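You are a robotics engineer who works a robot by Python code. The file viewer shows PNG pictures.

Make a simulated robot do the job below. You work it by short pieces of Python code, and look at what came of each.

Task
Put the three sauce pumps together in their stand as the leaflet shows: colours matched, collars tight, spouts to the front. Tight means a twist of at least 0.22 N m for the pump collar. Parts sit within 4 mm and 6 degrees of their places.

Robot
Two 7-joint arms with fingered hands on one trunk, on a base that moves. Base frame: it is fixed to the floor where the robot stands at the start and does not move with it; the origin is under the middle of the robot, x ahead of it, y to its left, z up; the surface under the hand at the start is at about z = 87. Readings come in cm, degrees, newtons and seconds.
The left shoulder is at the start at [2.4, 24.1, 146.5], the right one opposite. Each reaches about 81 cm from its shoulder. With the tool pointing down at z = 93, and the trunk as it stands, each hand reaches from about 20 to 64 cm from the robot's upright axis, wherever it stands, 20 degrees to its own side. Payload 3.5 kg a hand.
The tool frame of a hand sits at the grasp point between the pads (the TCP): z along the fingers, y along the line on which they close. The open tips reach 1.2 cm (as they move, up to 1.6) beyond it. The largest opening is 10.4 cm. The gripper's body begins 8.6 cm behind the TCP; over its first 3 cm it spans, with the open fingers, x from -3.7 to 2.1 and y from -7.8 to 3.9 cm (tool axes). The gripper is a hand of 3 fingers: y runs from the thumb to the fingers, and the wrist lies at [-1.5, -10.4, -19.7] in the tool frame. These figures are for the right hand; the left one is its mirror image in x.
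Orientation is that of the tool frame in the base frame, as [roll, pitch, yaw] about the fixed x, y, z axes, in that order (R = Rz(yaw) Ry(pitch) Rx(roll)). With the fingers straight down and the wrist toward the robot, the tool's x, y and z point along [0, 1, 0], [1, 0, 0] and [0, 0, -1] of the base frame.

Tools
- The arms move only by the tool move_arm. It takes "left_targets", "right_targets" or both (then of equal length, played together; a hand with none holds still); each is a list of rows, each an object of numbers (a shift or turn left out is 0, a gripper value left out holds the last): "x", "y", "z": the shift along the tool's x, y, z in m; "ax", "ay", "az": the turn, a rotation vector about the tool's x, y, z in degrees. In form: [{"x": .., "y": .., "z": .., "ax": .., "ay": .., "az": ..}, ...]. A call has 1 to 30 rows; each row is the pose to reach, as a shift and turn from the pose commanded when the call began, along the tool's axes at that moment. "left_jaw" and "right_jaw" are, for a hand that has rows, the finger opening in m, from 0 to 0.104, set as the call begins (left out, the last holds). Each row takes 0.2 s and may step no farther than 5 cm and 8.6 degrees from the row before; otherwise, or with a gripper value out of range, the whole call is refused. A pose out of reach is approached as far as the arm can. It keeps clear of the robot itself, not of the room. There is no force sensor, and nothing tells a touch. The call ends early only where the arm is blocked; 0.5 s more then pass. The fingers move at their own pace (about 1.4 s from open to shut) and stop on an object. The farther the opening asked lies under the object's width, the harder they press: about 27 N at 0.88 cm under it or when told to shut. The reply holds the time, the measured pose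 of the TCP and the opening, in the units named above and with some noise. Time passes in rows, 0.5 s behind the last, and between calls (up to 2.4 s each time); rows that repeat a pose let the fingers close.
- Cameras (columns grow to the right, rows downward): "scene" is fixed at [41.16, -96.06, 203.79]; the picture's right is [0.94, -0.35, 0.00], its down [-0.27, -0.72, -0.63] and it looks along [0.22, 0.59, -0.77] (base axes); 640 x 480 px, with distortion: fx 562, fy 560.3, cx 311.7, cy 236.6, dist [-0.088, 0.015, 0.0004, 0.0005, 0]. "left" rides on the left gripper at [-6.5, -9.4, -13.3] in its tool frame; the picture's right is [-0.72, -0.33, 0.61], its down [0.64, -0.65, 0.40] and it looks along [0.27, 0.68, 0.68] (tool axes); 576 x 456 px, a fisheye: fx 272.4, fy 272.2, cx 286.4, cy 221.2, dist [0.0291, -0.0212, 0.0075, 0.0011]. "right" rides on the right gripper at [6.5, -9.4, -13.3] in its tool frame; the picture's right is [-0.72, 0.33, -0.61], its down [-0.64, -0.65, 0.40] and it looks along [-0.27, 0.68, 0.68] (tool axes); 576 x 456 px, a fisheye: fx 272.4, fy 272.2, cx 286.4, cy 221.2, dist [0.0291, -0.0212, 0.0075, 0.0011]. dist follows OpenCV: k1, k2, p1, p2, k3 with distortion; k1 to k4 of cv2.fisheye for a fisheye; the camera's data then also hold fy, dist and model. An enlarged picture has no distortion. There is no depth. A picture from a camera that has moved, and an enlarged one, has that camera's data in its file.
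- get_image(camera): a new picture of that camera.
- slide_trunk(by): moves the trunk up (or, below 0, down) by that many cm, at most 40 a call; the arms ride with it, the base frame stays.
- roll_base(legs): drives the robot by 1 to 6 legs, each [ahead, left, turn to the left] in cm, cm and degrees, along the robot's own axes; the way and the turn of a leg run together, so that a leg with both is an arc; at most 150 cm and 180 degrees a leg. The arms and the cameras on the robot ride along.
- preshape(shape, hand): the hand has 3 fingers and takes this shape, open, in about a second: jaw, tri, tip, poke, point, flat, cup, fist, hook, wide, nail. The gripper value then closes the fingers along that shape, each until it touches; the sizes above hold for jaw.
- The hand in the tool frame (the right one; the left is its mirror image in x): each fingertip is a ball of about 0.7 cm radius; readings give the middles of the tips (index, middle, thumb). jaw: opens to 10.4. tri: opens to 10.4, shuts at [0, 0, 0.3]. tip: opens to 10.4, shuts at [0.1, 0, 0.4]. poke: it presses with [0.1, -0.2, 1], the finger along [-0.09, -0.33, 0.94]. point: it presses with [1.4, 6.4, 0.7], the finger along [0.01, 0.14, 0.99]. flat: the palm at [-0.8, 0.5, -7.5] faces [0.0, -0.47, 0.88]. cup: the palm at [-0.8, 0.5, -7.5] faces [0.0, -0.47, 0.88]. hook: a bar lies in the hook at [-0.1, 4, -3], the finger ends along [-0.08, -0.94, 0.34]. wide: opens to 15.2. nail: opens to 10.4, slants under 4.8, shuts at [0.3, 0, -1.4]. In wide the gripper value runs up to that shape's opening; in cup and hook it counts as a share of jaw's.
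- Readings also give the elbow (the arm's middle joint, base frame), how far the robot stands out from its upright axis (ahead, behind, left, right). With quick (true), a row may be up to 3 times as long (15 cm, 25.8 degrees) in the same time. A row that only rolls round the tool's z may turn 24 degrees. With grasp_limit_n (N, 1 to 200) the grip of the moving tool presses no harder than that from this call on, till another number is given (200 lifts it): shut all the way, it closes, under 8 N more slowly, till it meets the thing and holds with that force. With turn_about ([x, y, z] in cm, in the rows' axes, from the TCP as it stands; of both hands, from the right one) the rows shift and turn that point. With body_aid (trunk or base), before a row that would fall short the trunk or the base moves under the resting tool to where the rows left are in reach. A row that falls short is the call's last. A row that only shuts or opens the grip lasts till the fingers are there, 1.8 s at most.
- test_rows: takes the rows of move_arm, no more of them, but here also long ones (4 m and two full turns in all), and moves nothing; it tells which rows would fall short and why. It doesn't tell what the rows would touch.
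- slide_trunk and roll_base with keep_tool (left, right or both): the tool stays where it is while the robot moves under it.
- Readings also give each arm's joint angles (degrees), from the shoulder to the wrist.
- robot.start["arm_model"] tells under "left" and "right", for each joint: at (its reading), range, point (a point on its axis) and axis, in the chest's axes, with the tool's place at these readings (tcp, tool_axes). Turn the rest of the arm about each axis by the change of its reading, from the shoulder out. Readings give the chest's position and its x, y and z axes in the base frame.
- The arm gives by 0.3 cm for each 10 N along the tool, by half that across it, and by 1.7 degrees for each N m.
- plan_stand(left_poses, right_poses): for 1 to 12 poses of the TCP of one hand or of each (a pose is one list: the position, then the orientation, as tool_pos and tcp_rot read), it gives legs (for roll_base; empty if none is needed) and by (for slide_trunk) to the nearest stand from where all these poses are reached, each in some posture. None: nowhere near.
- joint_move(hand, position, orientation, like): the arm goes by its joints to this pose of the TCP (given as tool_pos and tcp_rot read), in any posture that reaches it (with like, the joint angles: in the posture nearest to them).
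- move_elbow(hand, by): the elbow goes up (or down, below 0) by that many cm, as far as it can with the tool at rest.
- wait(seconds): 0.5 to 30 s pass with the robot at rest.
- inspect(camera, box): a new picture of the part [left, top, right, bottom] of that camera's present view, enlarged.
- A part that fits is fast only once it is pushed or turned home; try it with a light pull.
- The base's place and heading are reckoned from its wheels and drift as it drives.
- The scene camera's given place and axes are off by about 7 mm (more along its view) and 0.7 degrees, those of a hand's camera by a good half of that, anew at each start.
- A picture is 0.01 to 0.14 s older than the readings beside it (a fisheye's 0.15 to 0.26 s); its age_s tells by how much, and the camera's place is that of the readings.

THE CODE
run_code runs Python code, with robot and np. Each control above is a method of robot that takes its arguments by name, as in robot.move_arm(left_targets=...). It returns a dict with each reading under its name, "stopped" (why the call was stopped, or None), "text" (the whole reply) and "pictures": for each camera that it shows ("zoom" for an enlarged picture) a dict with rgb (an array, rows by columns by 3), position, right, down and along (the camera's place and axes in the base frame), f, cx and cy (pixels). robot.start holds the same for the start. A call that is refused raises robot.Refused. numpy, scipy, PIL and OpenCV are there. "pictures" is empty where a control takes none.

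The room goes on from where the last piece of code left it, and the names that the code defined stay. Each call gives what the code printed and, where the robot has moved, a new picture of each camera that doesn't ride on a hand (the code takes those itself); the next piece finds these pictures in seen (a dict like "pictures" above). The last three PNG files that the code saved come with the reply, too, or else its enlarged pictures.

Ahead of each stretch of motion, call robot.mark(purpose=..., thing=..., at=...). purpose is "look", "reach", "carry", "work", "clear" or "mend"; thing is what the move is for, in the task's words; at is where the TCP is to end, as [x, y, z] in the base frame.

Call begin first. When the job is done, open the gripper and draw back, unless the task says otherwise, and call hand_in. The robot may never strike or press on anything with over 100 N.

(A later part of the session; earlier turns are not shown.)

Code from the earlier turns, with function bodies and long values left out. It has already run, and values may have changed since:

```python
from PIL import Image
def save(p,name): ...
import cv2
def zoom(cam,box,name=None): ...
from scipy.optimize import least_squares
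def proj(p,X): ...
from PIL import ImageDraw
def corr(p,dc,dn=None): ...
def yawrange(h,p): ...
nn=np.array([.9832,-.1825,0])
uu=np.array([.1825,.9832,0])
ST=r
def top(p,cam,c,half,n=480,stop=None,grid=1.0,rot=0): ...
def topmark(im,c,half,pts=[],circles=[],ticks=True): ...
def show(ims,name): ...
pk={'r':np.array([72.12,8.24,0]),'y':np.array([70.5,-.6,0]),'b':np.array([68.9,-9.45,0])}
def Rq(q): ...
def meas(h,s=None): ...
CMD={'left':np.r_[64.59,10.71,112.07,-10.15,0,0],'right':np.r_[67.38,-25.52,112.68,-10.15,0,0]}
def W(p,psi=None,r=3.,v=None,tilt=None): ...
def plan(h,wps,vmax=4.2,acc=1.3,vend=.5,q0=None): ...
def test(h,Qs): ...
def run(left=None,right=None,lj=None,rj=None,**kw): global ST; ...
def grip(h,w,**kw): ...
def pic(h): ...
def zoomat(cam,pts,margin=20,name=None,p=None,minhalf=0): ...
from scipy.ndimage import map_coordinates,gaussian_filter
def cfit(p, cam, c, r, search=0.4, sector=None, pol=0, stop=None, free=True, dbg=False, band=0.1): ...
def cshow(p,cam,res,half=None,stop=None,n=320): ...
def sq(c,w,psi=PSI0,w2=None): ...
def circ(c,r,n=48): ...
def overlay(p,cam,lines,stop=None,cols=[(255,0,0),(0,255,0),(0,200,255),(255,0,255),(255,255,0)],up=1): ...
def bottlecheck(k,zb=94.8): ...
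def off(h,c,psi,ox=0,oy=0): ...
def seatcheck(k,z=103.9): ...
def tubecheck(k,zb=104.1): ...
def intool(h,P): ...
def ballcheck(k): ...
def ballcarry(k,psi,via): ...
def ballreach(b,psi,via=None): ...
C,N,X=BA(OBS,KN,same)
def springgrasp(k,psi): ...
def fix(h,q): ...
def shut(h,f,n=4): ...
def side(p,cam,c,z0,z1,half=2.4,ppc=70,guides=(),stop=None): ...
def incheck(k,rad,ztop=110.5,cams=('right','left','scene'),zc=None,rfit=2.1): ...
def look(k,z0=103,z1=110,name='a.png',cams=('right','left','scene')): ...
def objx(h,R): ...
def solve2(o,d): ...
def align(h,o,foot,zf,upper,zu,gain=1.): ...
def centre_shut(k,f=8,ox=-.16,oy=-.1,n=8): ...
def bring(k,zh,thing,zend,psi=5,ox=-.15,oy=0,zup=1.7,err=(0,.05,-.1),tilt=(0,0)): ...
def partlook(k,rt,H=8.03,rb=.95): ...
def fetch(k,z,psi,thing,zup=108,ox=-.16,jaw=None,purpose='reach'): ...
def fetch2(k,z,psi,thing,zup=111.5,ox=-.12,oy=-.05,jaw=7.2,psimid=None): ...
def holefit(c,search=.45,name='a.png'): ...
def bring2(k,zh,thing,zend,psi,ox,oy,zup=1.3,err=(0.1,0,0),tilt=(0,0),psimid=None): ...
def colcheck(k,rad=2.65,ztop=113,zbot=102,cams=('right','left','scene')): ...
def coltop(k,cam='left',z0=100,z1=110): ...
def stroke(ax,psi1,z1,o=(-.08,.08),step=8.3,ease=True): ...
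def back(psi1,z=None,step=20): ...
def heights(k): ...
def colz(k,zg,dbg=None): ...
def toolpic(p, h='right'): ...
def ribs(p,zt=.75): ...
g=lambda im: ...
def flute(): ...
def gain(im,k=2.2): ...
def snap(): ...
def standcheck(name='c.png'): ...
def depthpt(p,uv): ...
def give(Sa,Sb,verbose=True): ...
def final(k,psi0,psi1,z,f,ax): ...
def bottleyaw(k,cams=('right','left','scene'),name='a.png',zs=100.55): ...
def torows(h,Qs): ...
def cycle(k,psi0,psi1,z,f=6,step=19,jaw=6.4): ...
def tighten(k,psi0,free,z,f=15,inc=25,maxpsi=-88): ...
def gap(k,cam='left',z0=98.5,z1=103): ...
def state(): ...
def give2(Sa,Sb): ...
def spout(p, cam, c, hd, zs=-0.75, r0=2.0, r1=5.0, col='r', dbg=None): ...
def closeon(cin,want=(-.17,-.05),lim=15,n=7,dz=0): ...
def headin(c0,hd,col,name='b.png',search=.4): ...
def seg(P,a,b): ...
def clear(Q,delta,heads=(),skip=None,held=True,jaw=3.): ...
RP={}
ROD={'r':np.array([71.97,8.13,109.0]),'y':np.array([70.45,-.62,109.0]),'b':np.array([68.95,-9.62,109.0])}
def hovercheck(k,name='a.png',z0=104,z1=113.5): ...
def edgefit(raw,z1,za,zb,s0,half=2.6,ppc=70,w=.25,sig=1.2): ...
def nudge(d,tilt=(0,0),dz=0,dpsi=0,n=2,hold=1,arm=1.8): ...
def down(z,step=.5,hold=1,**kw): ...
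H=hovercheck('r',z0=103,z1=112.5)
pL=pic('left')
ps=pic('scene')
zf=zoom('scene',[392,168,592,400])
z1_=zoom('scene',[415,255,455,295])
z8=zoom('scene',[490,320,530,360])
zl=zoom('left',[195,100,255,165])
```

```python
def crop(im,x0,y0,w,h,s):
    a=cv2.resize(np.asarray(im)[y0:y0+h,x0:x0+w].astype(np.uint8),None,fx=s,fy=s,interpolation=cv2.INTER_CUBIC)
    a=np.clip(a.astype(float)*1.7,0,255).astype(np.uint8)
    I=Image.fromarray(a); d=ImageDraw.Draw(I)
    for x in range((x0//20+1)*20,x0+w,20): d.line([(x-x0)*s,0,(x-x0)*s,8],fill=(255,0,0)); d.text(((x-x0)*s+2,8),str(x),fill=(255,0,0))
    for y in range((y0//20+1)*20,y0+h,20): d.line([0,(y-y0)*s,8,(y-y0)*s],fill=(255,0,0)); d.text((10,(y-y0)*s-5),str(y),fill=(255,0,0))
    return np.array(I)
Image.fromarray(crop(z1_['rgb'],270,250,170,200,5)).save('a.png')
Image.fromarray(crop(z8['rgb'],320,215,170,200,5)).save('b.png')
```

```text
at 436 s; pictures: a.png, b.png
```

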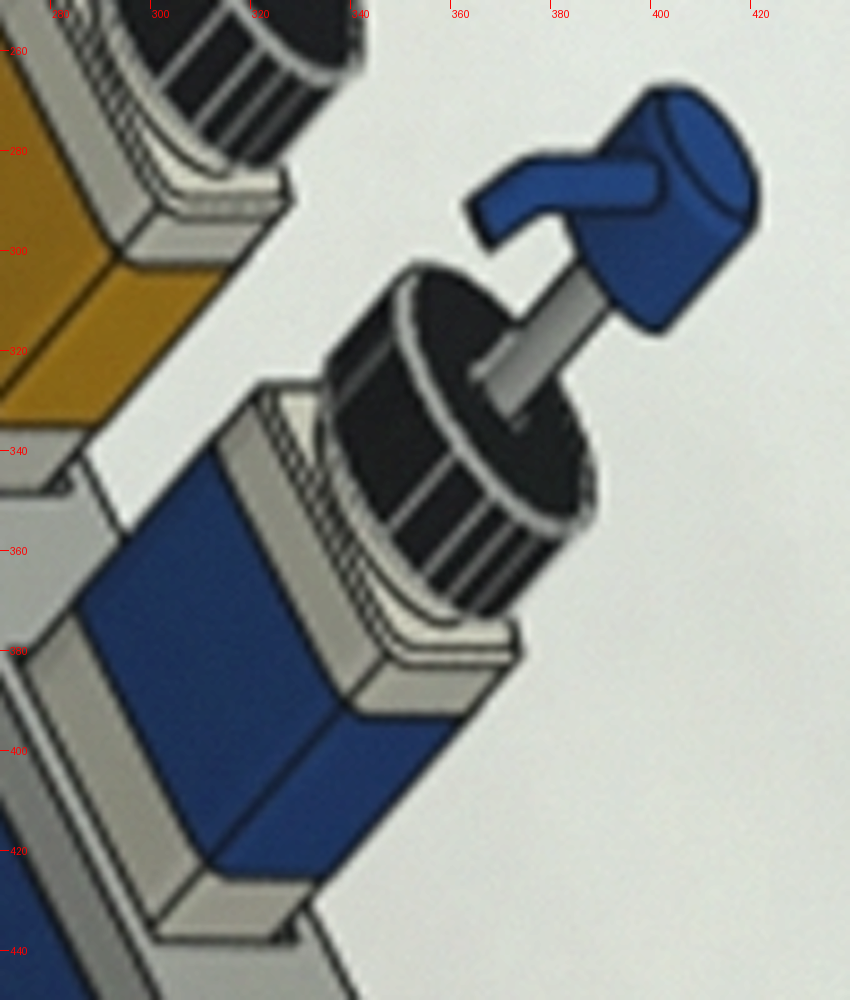

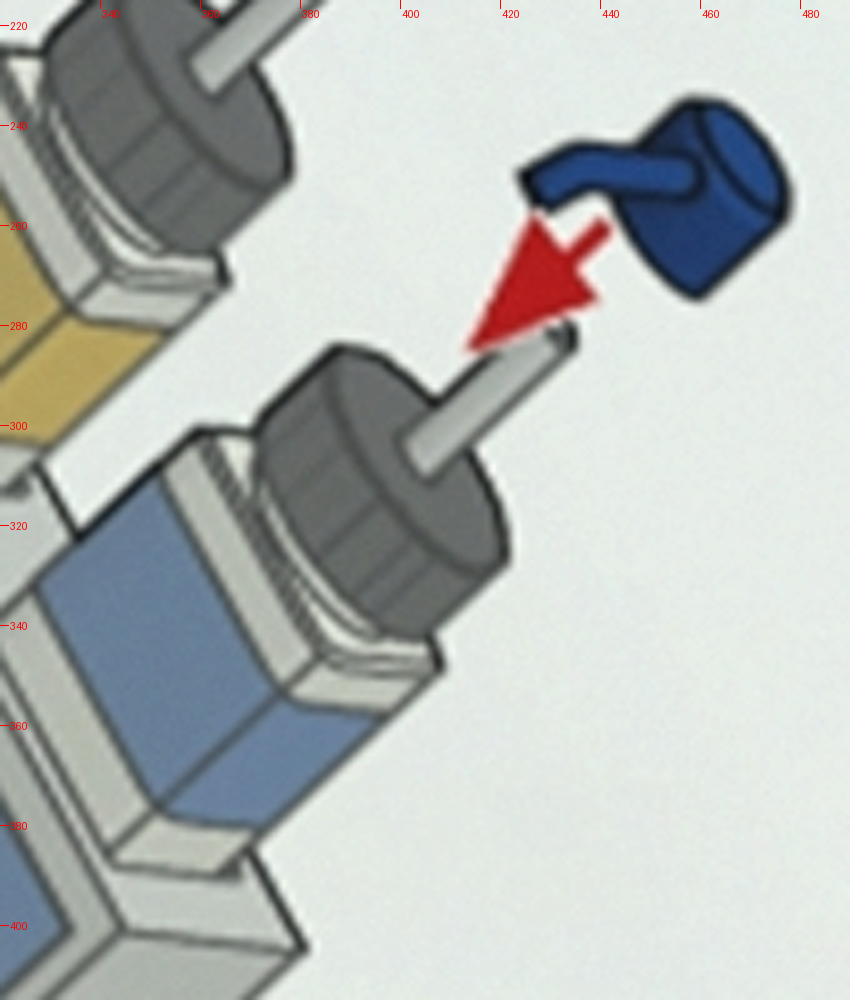

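```python
pL=zoomat('left',[np.r_[ROD['r'][:2],92],np.r_[ROD['r'][:2],112]],14); save(pL,'a.png')
im1,_,_=side(pL,'left',ROD['r'],92,112,half=5,ppc=45)
pS=zoomat('scene',[np.r_[ROD['b'][:2],90],np.r_[ROD['b'][:2],110]],22)
print(pk)
# front face plane of mayo bottle, seen by scene (face toward -uu)
def face(p,cam,c,t,z0,z1,half,ppc=45):
    q=corr(p,C[cam]); s=np.arange(-half,half,1/ppc); z=np.arange(z1,z0,-1/ppc); Sg,Zg=np.meshgrid(s,z)
    Wp=np.r_[c[:2],0]+Sg[...,None]*t+Zg[...,None]*np.array([0,0,1.])
    uv=proj(q,Wp.reshape(-1,3)).astype(np.float32).reshape(Sg.shape+(2,))
    I=Image.fromarray(cv2.remap(np.asarray(p['rgb']).astype(np.uint8),uv[...,0],uv[...,1],cv2.INTER_CUBIC)); d=ImageDraw.Draw(I)
    for zz in range(int(np.ceil(z0)),int(z1)+1):
        v=(z1-zz)*ppc; d.line([0,v,12,v],fill=(255,255,0)); d.text((14,v-5),str(zz),fill=(255,255,0))
    return np.array(I)
im2=face(pS,'scene',ROD['b']-3.0*uu,nn,90,110,5)
show([im1,im2],'b.png')
```

```text
{'r': array([72.12,  8.24,  0.  ]), 'y': array([70.5, -0.6,  0. ]), 'b': array([68.9 , -9.45,  0.  ])}
at 436 s; pictures: a.png, b.png
```

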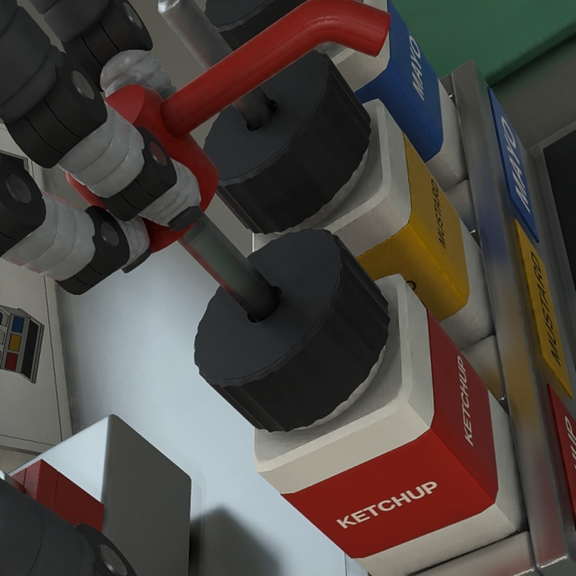

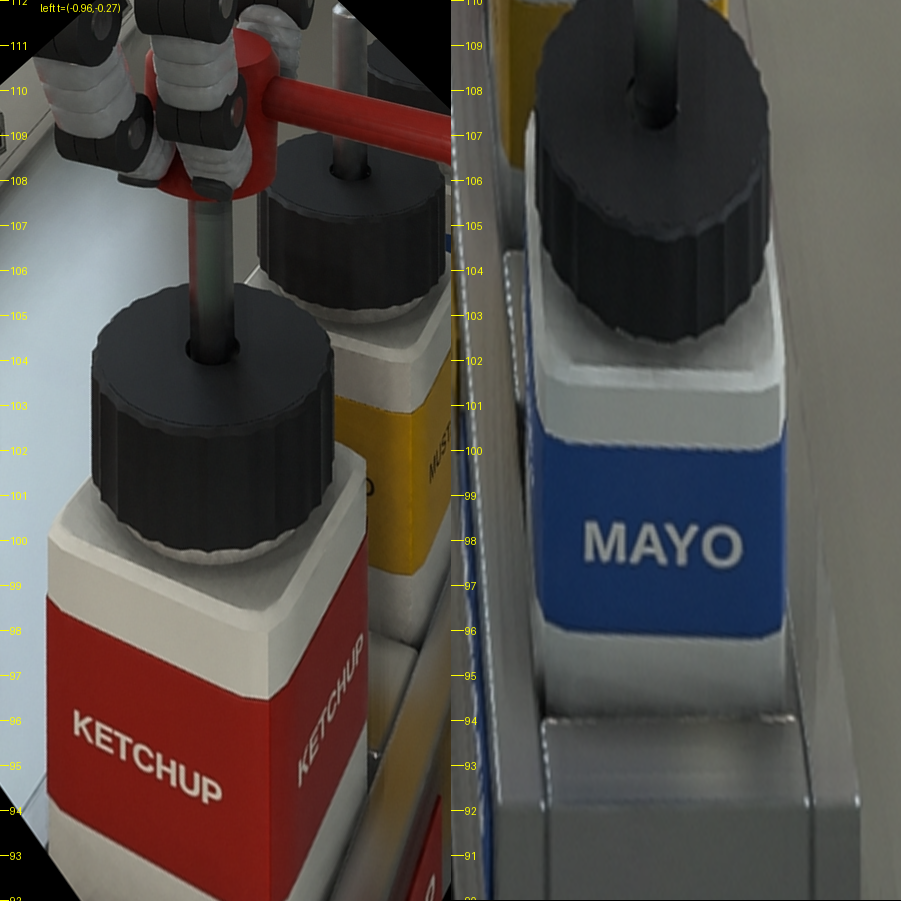

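```python
def redmask(raw,col):
    v=raw.astype(float); R_,G_,B_=v[...,0],v[...,1],v[...,2]; S_=v.sum(-1)+10
    return {'r':(R_-G_)/S_,'y':(R_-B_)/S_,'b':(B_-R_)/S_}[col]
def spoutz(p,cam,c,hd,col,r0=2.3,r1=5.,z0=-1.8,z1=.6,thr=.12,dbg=None):
    # spout's centre line in the vertical plane through c with heading hd: z at the head's axis and slope (deg)
    q=corr(p,C[cam]); g=gaussian_filter(np.asarray(p['rgb']).astype(float),(.7,.7,0))
    e=np.array([np.cos(np.radians(hd)),np.sin(np.radians(hd)),0]); s=np.arange(r0,r1,.1); t=np.arange(z0,z1,.01)
    Pt=np.array(c)+s[:,None,None]*e+t[None,:,None]*np.array([0,0,1.])
    uv=proj(q,Pt.reshape(-1,3)); v=np.stack([map_coordinates(g[...,k],[uv[:,1],uv[:,0]],order=1,mode='nearest') for k in range(3)],-1).reshape(Pt.shape)
    m=redmask(v,col)>thr; rows=[]
    for i in range(len(s)):
        k=np.where(m[i])[0]
        if len(k)>50 and k[0]>0 and k[-1]<len(t)-1: rows.append([s[i],t[k[0]],t[k[-1]]])
    if len(rows)<6: return None
    a=np.array(rows); mid=(a[:,1]+a[:,2])/2
    so=least_squares(lambda x:x[0]*a[:,0]+x[1]-mid,[0,0],loss='cauchy',f_scale=.02)
    return dict(slope=round(np.degrees(np.arctan(so.x[0])),2),z=round(c[2]+so.x[1],2),w=round(np.median(a[:,2]-a[:,1]),2),n=len(rows))
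def spoutline(k,zc,hd=169.8,cams=('right','left','scene')):
    c=np.r_[ROD[k][:2],zc]; e=np.array([np.cos(np.radians(hd)),np.sin(np.radians(hd)),0]); ims=[]
    for cam in cams:
        p=zoomat(cam,[c-2*e,c+7.5*e-[0,0,2],c-[0,0,3]],{'right':40,'left':20,'scene':12}[cam])
        print(cam,'level',spout(p,cam,c,hd,col=k,r0=2.4),'vertical',spoutz(p,cam,c,hd,k), 'cam',(p['position']-c).round(1))
        ims.append(top(p,cam,c+3*e-[0,0,.75],5.5,n=380))
    show(ims,'b.png')
spoutline('r',110.9)
p,f,sp=headin(np.r_[ROD['r'][:2],110.9],169.8,'r',name='a.png')
```

```text
right level (np.float64(169.63), np.float64(-0.2), np.float64(1.07), 26) vertical {'slope': np.float64(0.15), 'z': np.float64(110.38), 'w': np.float64(1.38), 'n': 27} cam [-7.7 -8.3 12.2]
left level (np.float64(165.53), np.float64(-0.03), np.float64(2.11), 26) vertical {'slope': np.float64(-1.82), 'z': np.float64(110.09), 'w': np.float64(1.01), 'n': 27} cam [-7.6 26.2 10.9]
scene level None vertical None cam [ -30.8 -104.2   92.9]
top (array([ 72.08,   8.29, 110.9 ]), np.float64(1.3500776490617672), 0.008869732818700314) in tool [-0.48 -0.23 -1.02] spout (np.float64(169.65), np.float64(-0.03), np.float64(1.07), 29) psi 80.361418764979
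at 436 s; pictures: b.png, a.png
```

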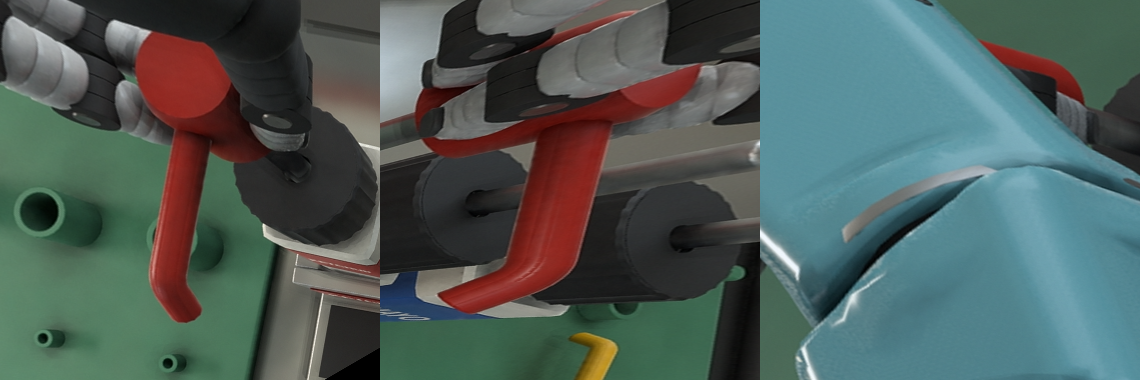

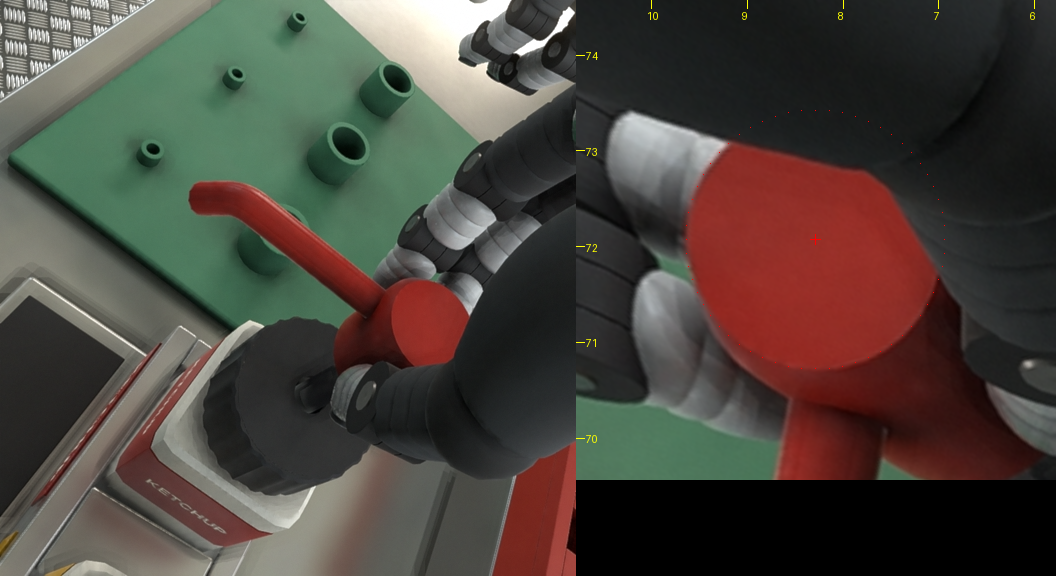

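```python
def headz(k,zc=110.9):
    c=np.r_[ROD[k][:2],zc]; e=np.array([np.cos(np.radians(169.8)),np.sin(np.radians(169.8)),0])
    p=zoomat('left',[c-2*e,c+7.5*e-[0,0,2],c-[0,0,7]],20)
    print('spout',spoutz(p,'left',c,169.8,k))
    return side(p,'left',ROD[k],103,112.5,half=2.6,guides=(-1.5,-.5,.5,1.5))[0]
i0=headz('r')
down(108.85,.2,hold=2,rj=0,grasp_limit_n=27)
i1=headz('r'); show([i0,i1],'a.png')
```

```text
spout {'slope': np.float64(-1.82), 'z': np.float64(110.09), 'w': np.float64(1.02), 'n': 27}
right t=437.4 n 5 cmd [ 71.55   8.46 108.85  80.1    2.     2.8 ] err [-0.07  0.06  0.55  0.16  0.11 -0.53] grip 1.9 q [82.0, 2.7, -93.4, 61.9, 109.7, -51.6, -40.5]
[[0.75, 1.42, 0.26], [-1.09, 1.59, 0.42], [0.11, -2.05, 0.2]]
spout None
at 437 s; pictures: scene, a.png
```

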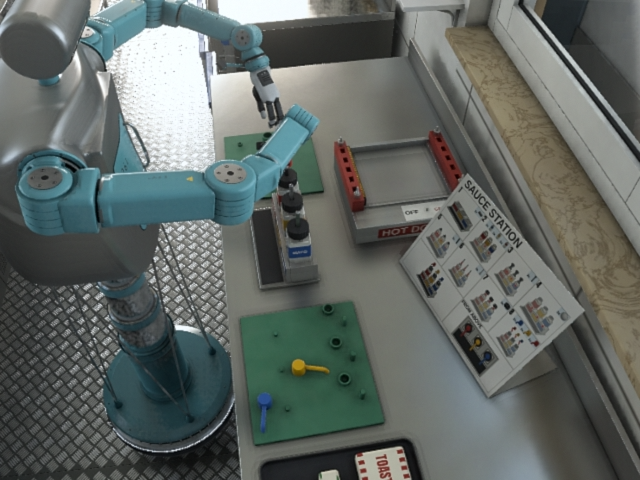

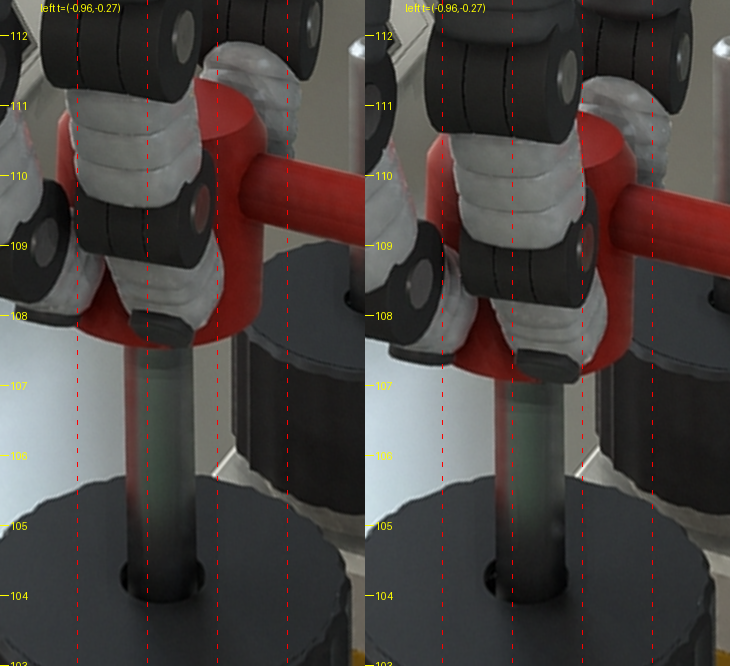

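```python
def rodtex(p,cam,k,z0=103.8,z1=109.3,dx=0,g=9):
    _,t_,raw=side(p,cam,ROD[k],z0,z1,half=.9,ppc=120)
    a=raw.astype(float).mean(-1); a=gaussian_filter(a,1.5); b=a-gaussian_filter(a,(18,0.1))
    return np.clip(128+g*b,0,255).astype(np.uint8)[...,None].repeat(3,-1)
pn=zoomat('left',[np.r_[ROD['r'][:2],104],np.r_[ROD['r'][:2],108]],14)
show([rodtex(RP['r','left'],'left','r'),rodtex(H['left'][0],'left','r'),rodtex(pn,'left','r')],'a.png')
save(pn,'b.png')
```

```text
at 437 s; pictures: a.png, b.png
```

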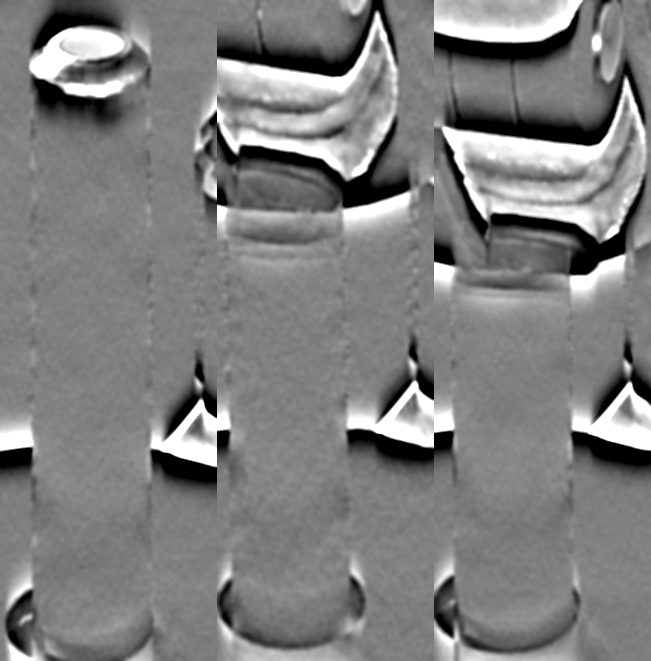

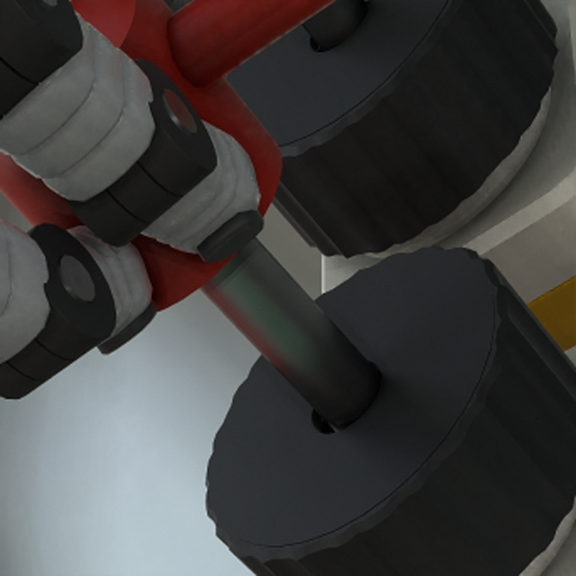

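```python
def headz(k,zc=110.6):
    c=np.r_[ROD[k][:2],zc]; e=np.array([np.cos(np.radians(169.8)),np.sin(np.radians(169.8)),0])
    p=zoomat('left',[c-2*e,c+7.5*e-[0,0,2],c-[0,0,9]],20)
    print('spout',spoutz(p,'left',c,169.8,k,z0=-2.3,z1=1.0))
    return side(p,'left',ROD[k],99,112.5,half=3.2,ppc=56,guides=(-1.5,-.5,.5,1.5))[0]
i1=headz('r')
down(109.55,.35,hold=1)
i2=headz('r'); show([i1,i2],'a.png')
```

```text
spout {'slope': np.float64(-1.1), 'z': np.float64(109.67), 'w': np.float64(1.03), 'n': 27}
right t=438.7 n 4 cmd [ 71.55   8.46 109.55  80.1    2.     2.8 ] err [-0.11 -0.03 -0.02  0.06 -0.03 -0.2 ] grip 1.87 q [82.3, 2.9, -93.3, 62.4, 109.6, -52.0, -40.0]
[[0.62, 1.34, 0.4], [-1.19, 1.57, 0.37], [0.09, -2.12, 0.28]]
spout {'slope': np.float64(-1.35), 'z': np.float64(109.9), 'w': np.float64(1.02), 'n': 27}
at 439 s; pictures: scene, a.png
```

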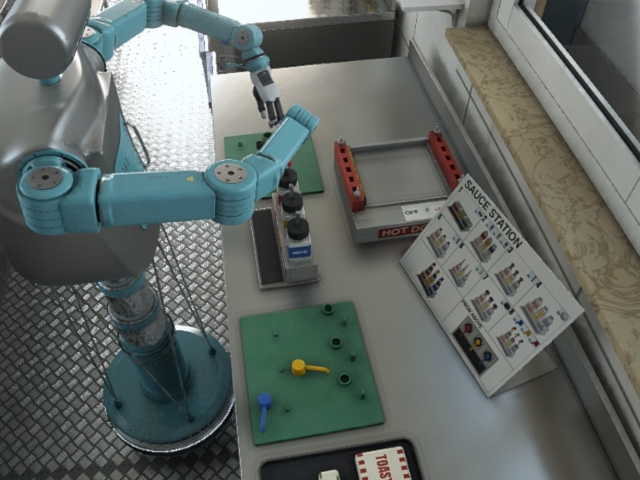

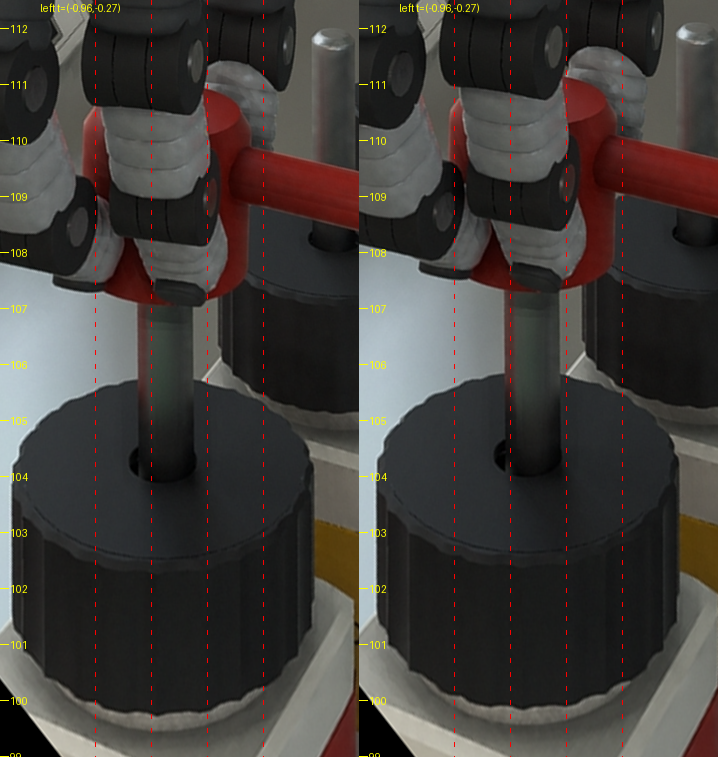

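```python
down(108.45,.3,hold=2)
i3=headz('r'); show([i1,i2,i3],'a.png')
```

```text
right t=440.5 n 6 cmd [ 71.55   8.46 108.45  80.1    2.     2.8 ] err [ 0.    0.12  0.77 -0.04  0.25 -0.35] grip 1.8 q [81.6, 2.6, -93.0, 61.6, 109.3, -51.6, -40.6]
[[0.45, 1.31, 0.28], [-1.17, 1.55, 0.38], [0.09, -2.03, 0.17]]
spout {'slope': np.float64(-2.04), 'z': np.float64(109.64), 'w': np.float64(1.04), 'n': 27}
at 441 s; pictures: scene, a.png
```

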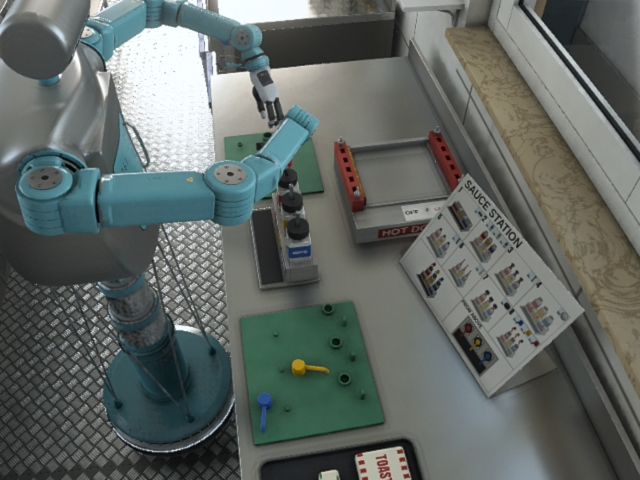

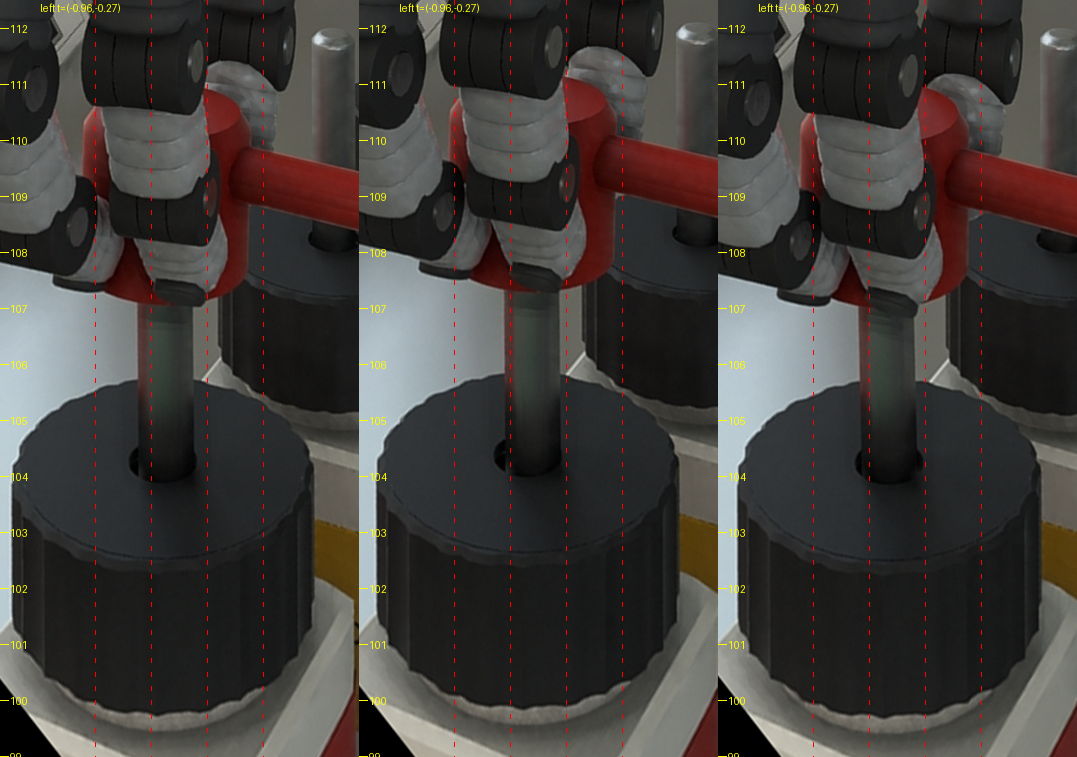

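```python
down(109.7,.45,hold=1)
i4=headz('r'); show([i2,i3,i4],'a.png')
```

```text
right t=442.3 n 4 cmd [ 71.55   8.46 109.7   80.1    2.     2.8 ] err [-0.18  0.   -0.04  0.26 -0.02 -0.09] grip 1.77 q [82.1, 3.0, -92.8, 62.6, 109.0, -52.2, -39.6]
[[0.64, 1.33, 0.37], [-1.09, 1.66, 0.4], [-0.11, -2.07, 0.19]]
spout {'slope': np.float64(1.95), 'z': np.float64(109.95), 'w': np.float64(1.0), 'n': 27}
at 442 s; pictures: scene, a.png
```

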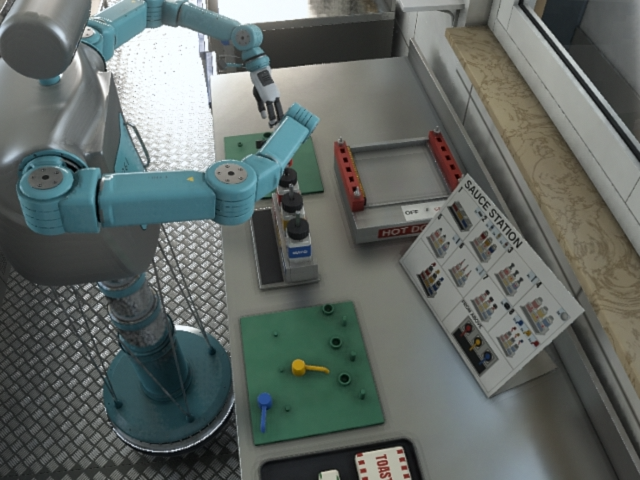

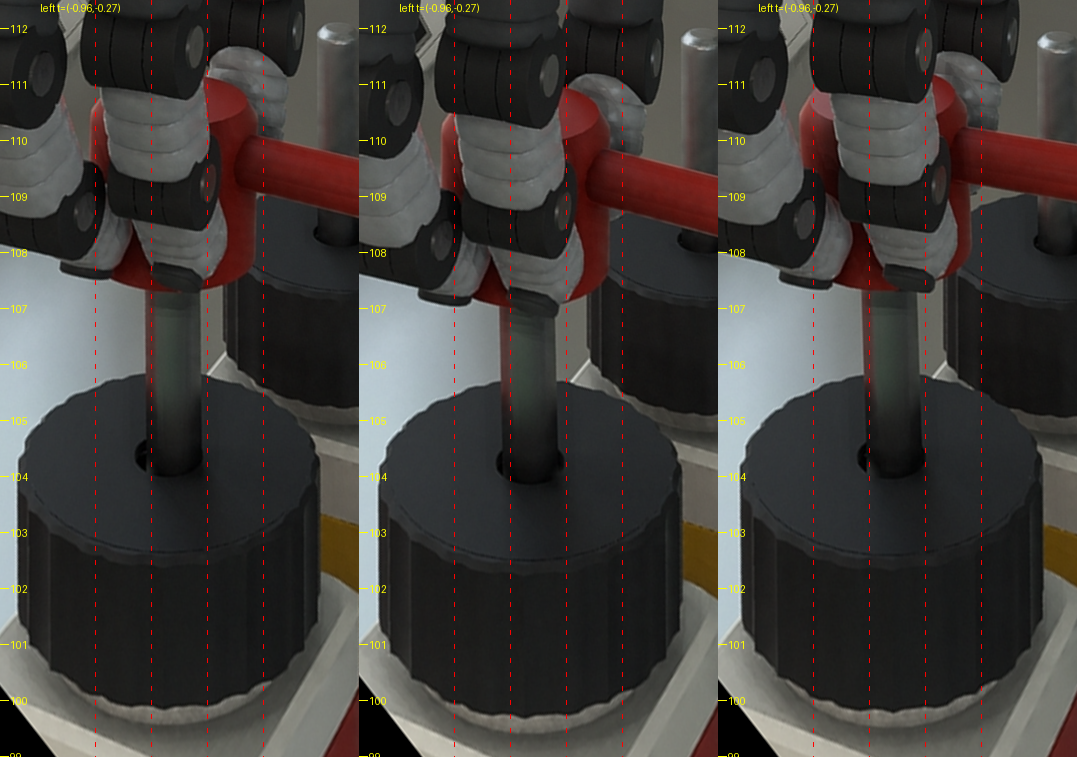

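```python
down(110.0,.45,hold=1)
i5=headz('r'); show([i3,i4,i5],'a.png')
```

```text
right t=443.2 n 2 cmd [ 71.55   8.46 110.    80.1    2.     2.8 ] err [-0.1   0.03  0.02  0.26 -0.02 -0.09] grip 1.73 q [82.4, 3.0, -92.6, 62.7, 109.1, -52.5, -39.4]
[[0.64, 1.33, 0.37], [-1.09, 1.66, 0.4], [-0.04, -1.94, 0.19]]
spout {'slope': np.float64(0.35), 'z': np.float64(110.33), 'w': np.float64(1.0), 'n': 27}
at 443 s; pictures: scene, a.png
```

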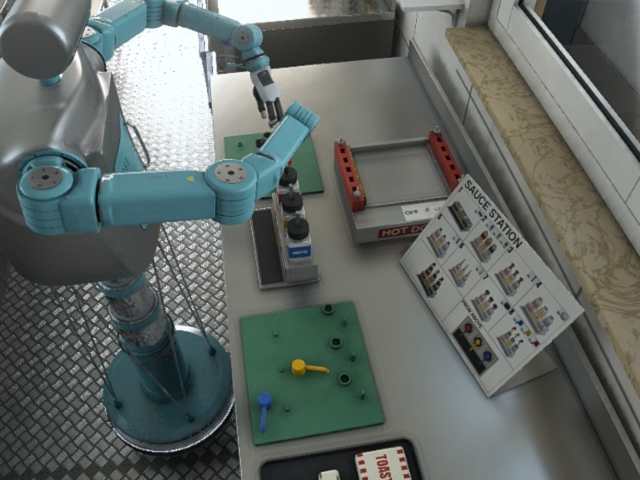

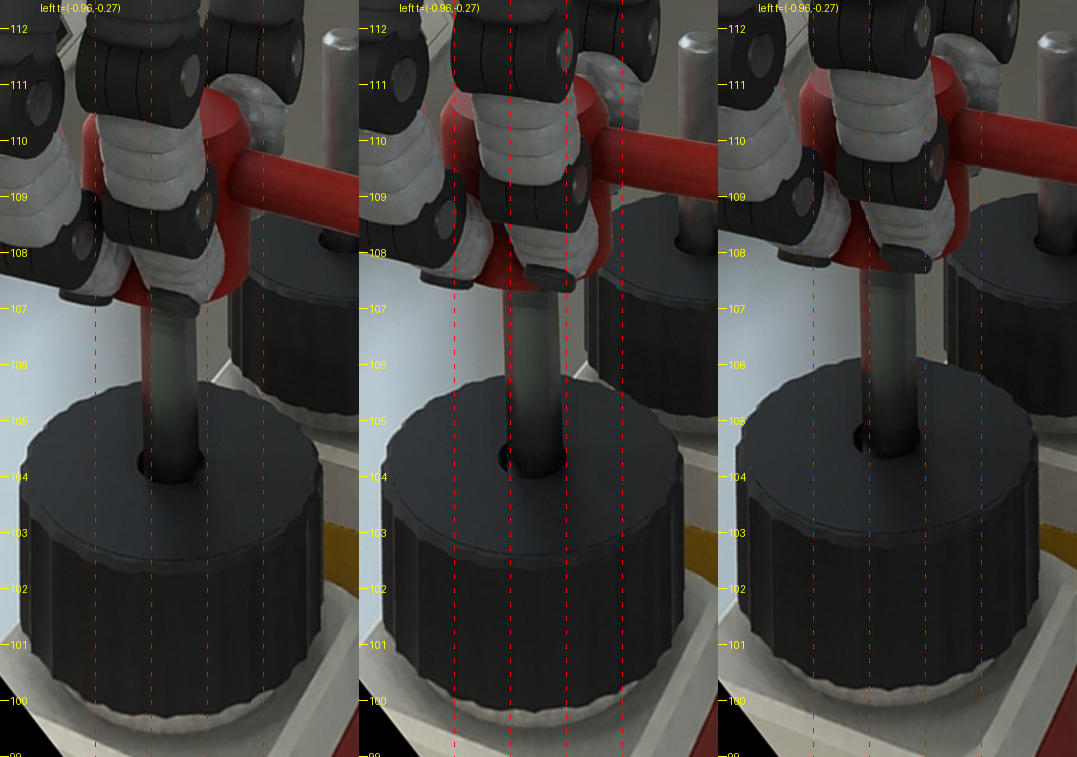

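```python
spoutline('r',111.15,cams=('right','left'))
```

```text
right level (np.float64(169.42), np.float64(-0.34), np.float64(1.09), 26) vertical {'slope': np.float64(0.58), 'z': np.float64(110.8), 'w': np.float64(1.35), 'n': 27} cam [-7.7 -8.2 12.1]
left level (np.float64(170.3), np.float64(-0.07), np.float64(2.25), 26) vertical {'slope': np.float64(0.45), 'z': np.float64(110.33), 'w': np.float64(1.0), 'n': 27} cam [-7.6 26.2 10.7]
at 443 s; pictures: b.png
```

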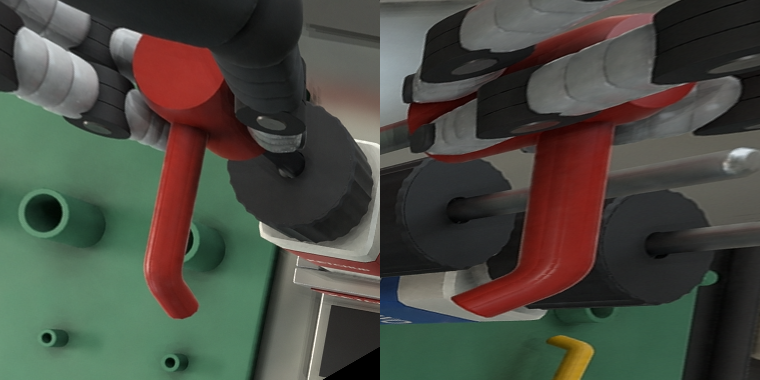

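```python
down(109.3,.35,hold=1)
i6=headz('r')
robot.mark(purpose='clear',thing='red head',at=CMD['right'][:3].tolist())
grip('right',5.6,grasp_limit_n=15)
i7=headz('r'); show([i3,i6,i7],'a.png')
spoutline('r',110.65,cams=('right','left'))
```

```text
right t=444.5 n 4 cmd [ 71.55   8.46 109.3   80.1    2.     2.8 ] err [-0.13 -0.03  0.    0.36 -0.03 -0.09] grip 1.84 q [81.6, 2.8, -92.6, 62.0, 108.8, -52.3, -40.2]
[[0.64, 1.33, 0.37], [-1.12, 1.59, 0.45], [-0.04, -1.94, 0.19]]
spout {'slope': np.float64(1.58), 'z': np.float64(109.71), 'w': np.float64(1.02), 'n': 27}
right t=446.5 n 1 cmd [ 71.55   8.46 109.3   80.1    2.     2.8 ] err [-0.12 -0.05 -0.05  0.26 -0.02 -0.09] grip 5.44 q [81.6, 2.8, -92.6, 62.0, 108.8, -52.2, -40.2]
spout {'slope': np.float64(-0.05), 'z': np.float64(109.73), 'w': np.float64(1.02), 'n': 27}
right level (np.float64(167.78), np.float64(-0.05), np.float64(1.08), 26) vertical {'slope': np.float64(2.6), 'z': np.float64(109.92), 'w': np.float64(1.36), 'n': 27} cam [-7.8 -8.3 11.9]
left level (np.float64(169.52), np.float64(-0.31), np.float64(2.11), 26) vertical {'slope': np.float64(-0.04), 'z': np.float64(109.72), 'w': np.float64(1.01), 'n': 27} cam [-7.6 26.2 11.2]
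at 447 s; pictures: scene, a.png, b.png
```

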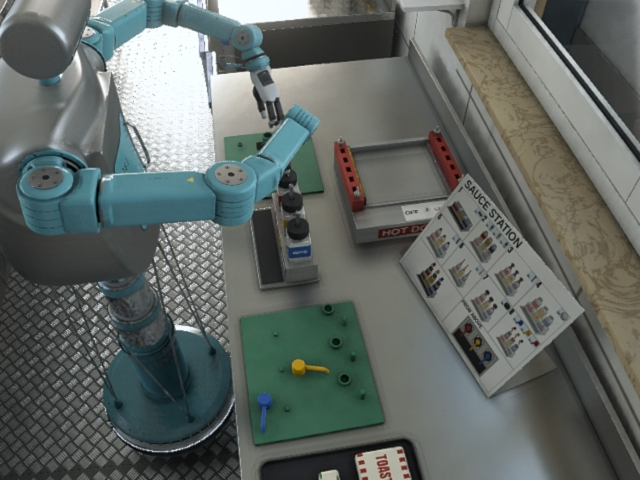

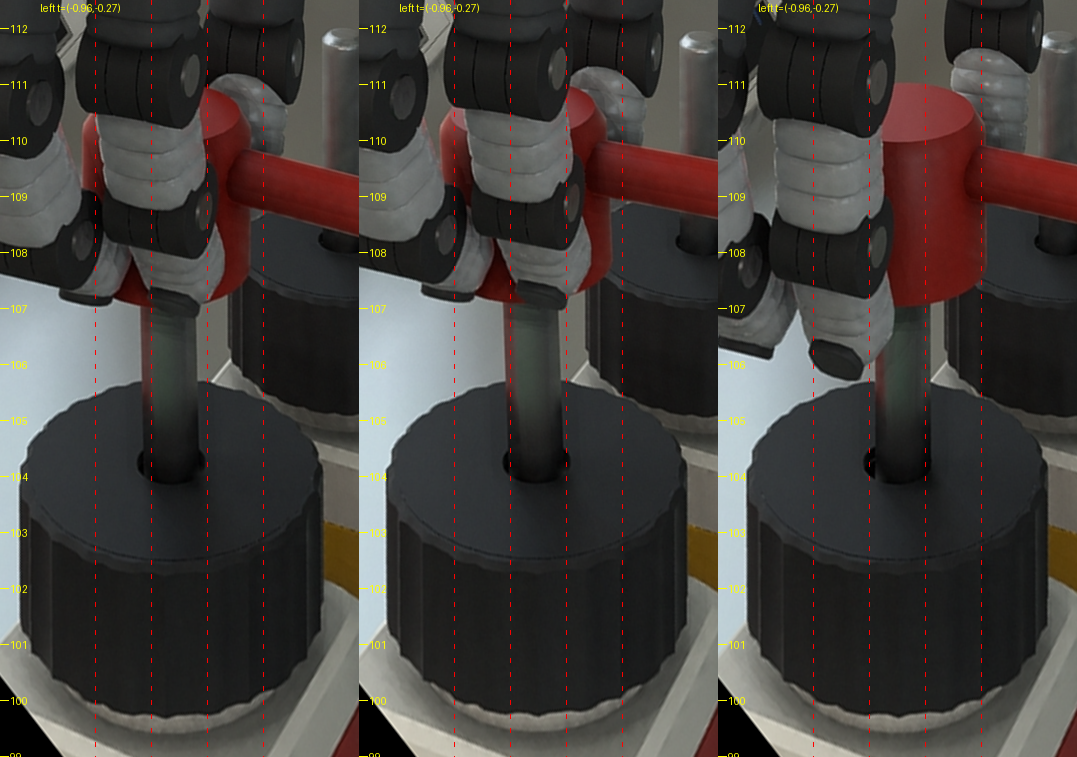

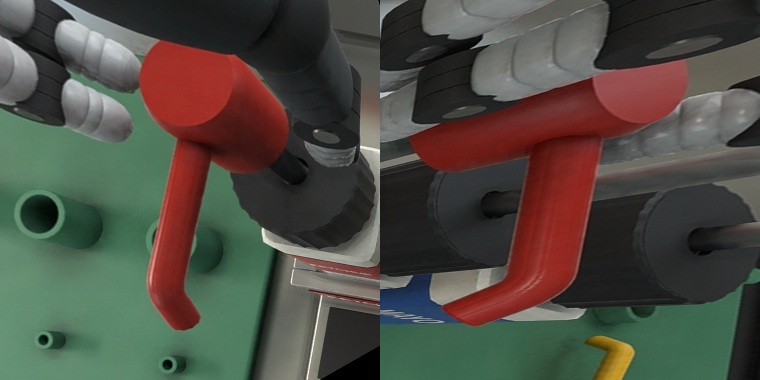

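```python
ps=zoomat('scene',[X['hy']+[-2,0,0],X['hy']+[7,-4,-2]],14); fs=cfit(ps,'scene',X['hy'],1.3,search=.3); print(fs, spout(ps,'scene',fs[0],-27.5,col='y',r0=2.4))
psb=zoomat('scene',[X['hb']+[0,2,0],X['hb']+[-2.5,-7,-2]],14); fsb=cfit(psb,'scene',X['hb'],1.3,search=.3); print(fsb, spout(psb,'scene',fsb[0],-109.5,col='b',r0=2.4))
show([cshow(ps,'scene',fs,2.5,n=400),cshow(psb,'scene',fsb,2.5,n=400)],'a.png')
X['hy2']=np.array([58.86,-37.25,90.41])
for dl in (-105,):
    psi0=-27.5-dl; psi1=169.8-dl-360
    g=off('right',[*X['hy2'][:2],89.6],psi0,-.2,-.15); p0=CMD['right'][:3]
    pa=plan('right',[W([p0[0],p0[1],113.5],r=1.5),W([p0[0]*.4+g[0]*.6,-19,112.5],psi0,r=5,tilt=(0,0)),W([g[0],g[1],98],psi0,r=4),W([g[0],g[1],92.1],r=0),W(g,v=1.2)])
    t=off('right',[*ROD['y'][:2],111.4],psi1,-.3,-.2)
    pb=plan('right',[W([g[0],g[1],101],r=6),W([63,-21,113.5],-10,r=7),W([t[0],t[1],113.5],psi1,r=1.2),W(t),W(t-[0,0,3.2])],q0=pa[-1])
    print(len(pa),len(pb)); test('right',pa); test('right',np.vstack([pa,pb]))
    print(clear(pa,dl,heads='r',held=False,jaw=5.6).round(1)[::2]); print(clear(pb,dl,heads='r',skip='y').round(1)[::2])
```

```text
(array([ 58.9 , -37.16,  90.41]), np.float64(1.3214493811424106), 0.013222744455021187, array([198.65, 181.24])) (np.float64(-27.26), np.float64(-0.04), np.float64(0.98), 26)
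(array([ 49.37, -42.28,  90.41]), np.float64(1.333669967756294), 0.015690852040349746, array([329.61, 139.29])) (np.float64(-110.74), np.float64(0.01), np.float64(0.88), 26)
19 26
19 every row is in reach
right fingertips at the last pose, as now bent (base frame): [[58.8, -33.5, 89.2], [60.5, -33.9, 89.2], [57.9, -40.6, 89.3]]
30 every row is in reach
right fingertips at the last pose, as now bent (base frame): [[71.6, -4.2, 107.8], [69.9, -4.4, 107.8], [70.4, 2.8, 107.9]]
[ 0.8  1.6  2.4  1.5  1.3  1.9  3.2  3.   2.3  2.6  3.   3.5  2.4  2.2  3.1  4.4  6.   7.2  8.3  9.3 10.3 11.1 12.1 13.2 14.6 15.9 17.4 18.4 19.3 19.4 19.4
 19.4 19.4 19.4 19.4 19.4 19.4]
[20.7 20.7 20.7 20.6 20.5 19.9 19.4 18.7 18.2 17.6 17.1 16.7 16.2 15.8 15.4 15.1 14.6 14.1 13.7 13.3 12.9 12.6 12.2 11.9 11.5 10.8 10.2  9.4  8.6  7.8  6.9
  6.   5.1  4.2  3.4  2.7  2.2  2.   2.   2.3  2.7  3.   3.6  4.3  5.2  5.2  4.3  3.1  1.9  1.4  0.8]
at 447 s; pictures: scene, a.png
```

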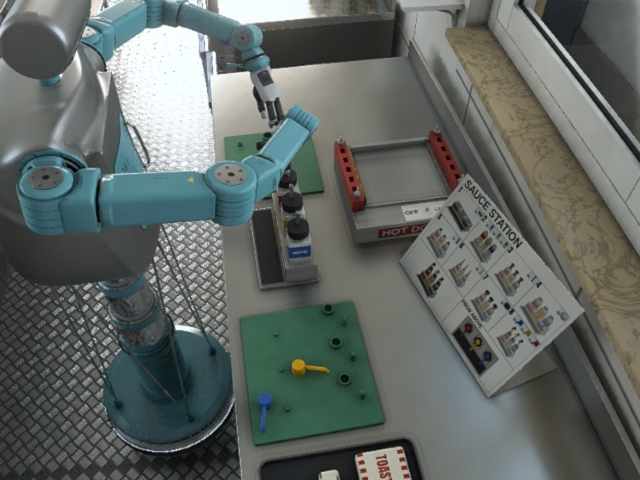

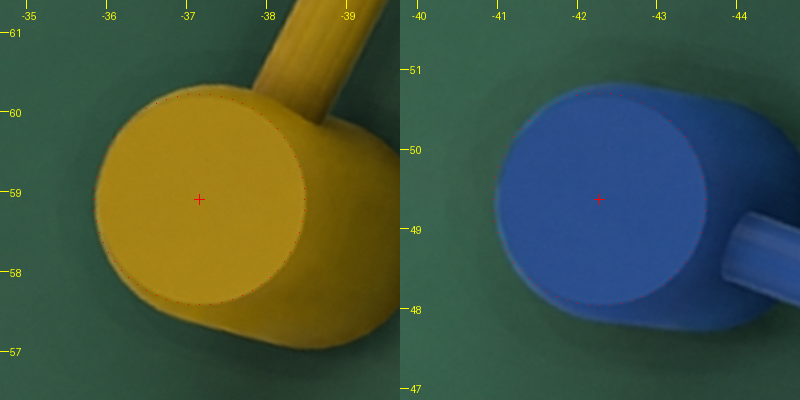

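```python
X['hy2']=np.array([58.88,-37.2,90.41]); dl=-103; psi0=-27.3-dl
g=off('right',[*X['hy2'][:2],89.6],psi0,-.1,-.15)+[.08,0,0]; p0=CMD['right'][:3]
pa=plan('right',[W([p0[0],p0[1],113.8],r=1.5),W([p0[0]*.4+g[0]*.6,-19,112.5],psi0,r=5,tilt=(0,0)),W([g[0],g[1],98],psi0,r=4),W([g[0],g[1],92.1],r=0),W(g,v=1.2)])
robot.mark(purpose='reach',thing='yellow head',at=g.tolist())
if 'every row' in test('right',pa)['text']:
    run(right=pa,rj=5.6)
    p,f,sp=headin(X['hy2'],-27.3,'y')
    ps=zoomat('scene',[X['hy2']],22); fs=cfit(ps,'scene',X['hy2'],1.3,search=.3); print(fs,intool('right',fs[0]),intool('right',X['hy2']))
```

```text
19 every row is in reach
right fingertips at the last pose, as now bent (base frame): [[59.1, -33.5, 89.2], [60.8, -33.9, 89.2], [58.0, -40.5, 89.3]]
right t=450.7 n 19 cmd [ 58.9  -37.03  89.6   75.7    0.     0.  ] err [-0.08 -0.    0.01 -0.1   0.1  -0.02] grip 5.47 q [54.5, 51.1, -87.6, 54.8, 130.6, -57.6, -106.9]
top (array([ 58.9 , -37.24,  90.41]), np.float64(1.2977262847756306), 0.005161121875774777) in tool [-0.13 -0.18 -0.8 ] spout None psi 75.60000000000001
(array([ 58.95, -37.29,  90.41]), np.float64(1.303047099476382), 0.006307212394498624, array([328.22, 238.35])) [-0.19 -0.22 -0.8 ] [-0.1  -0.15 -0.8 ]
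at 451 s; pictures: scene, b.png
```

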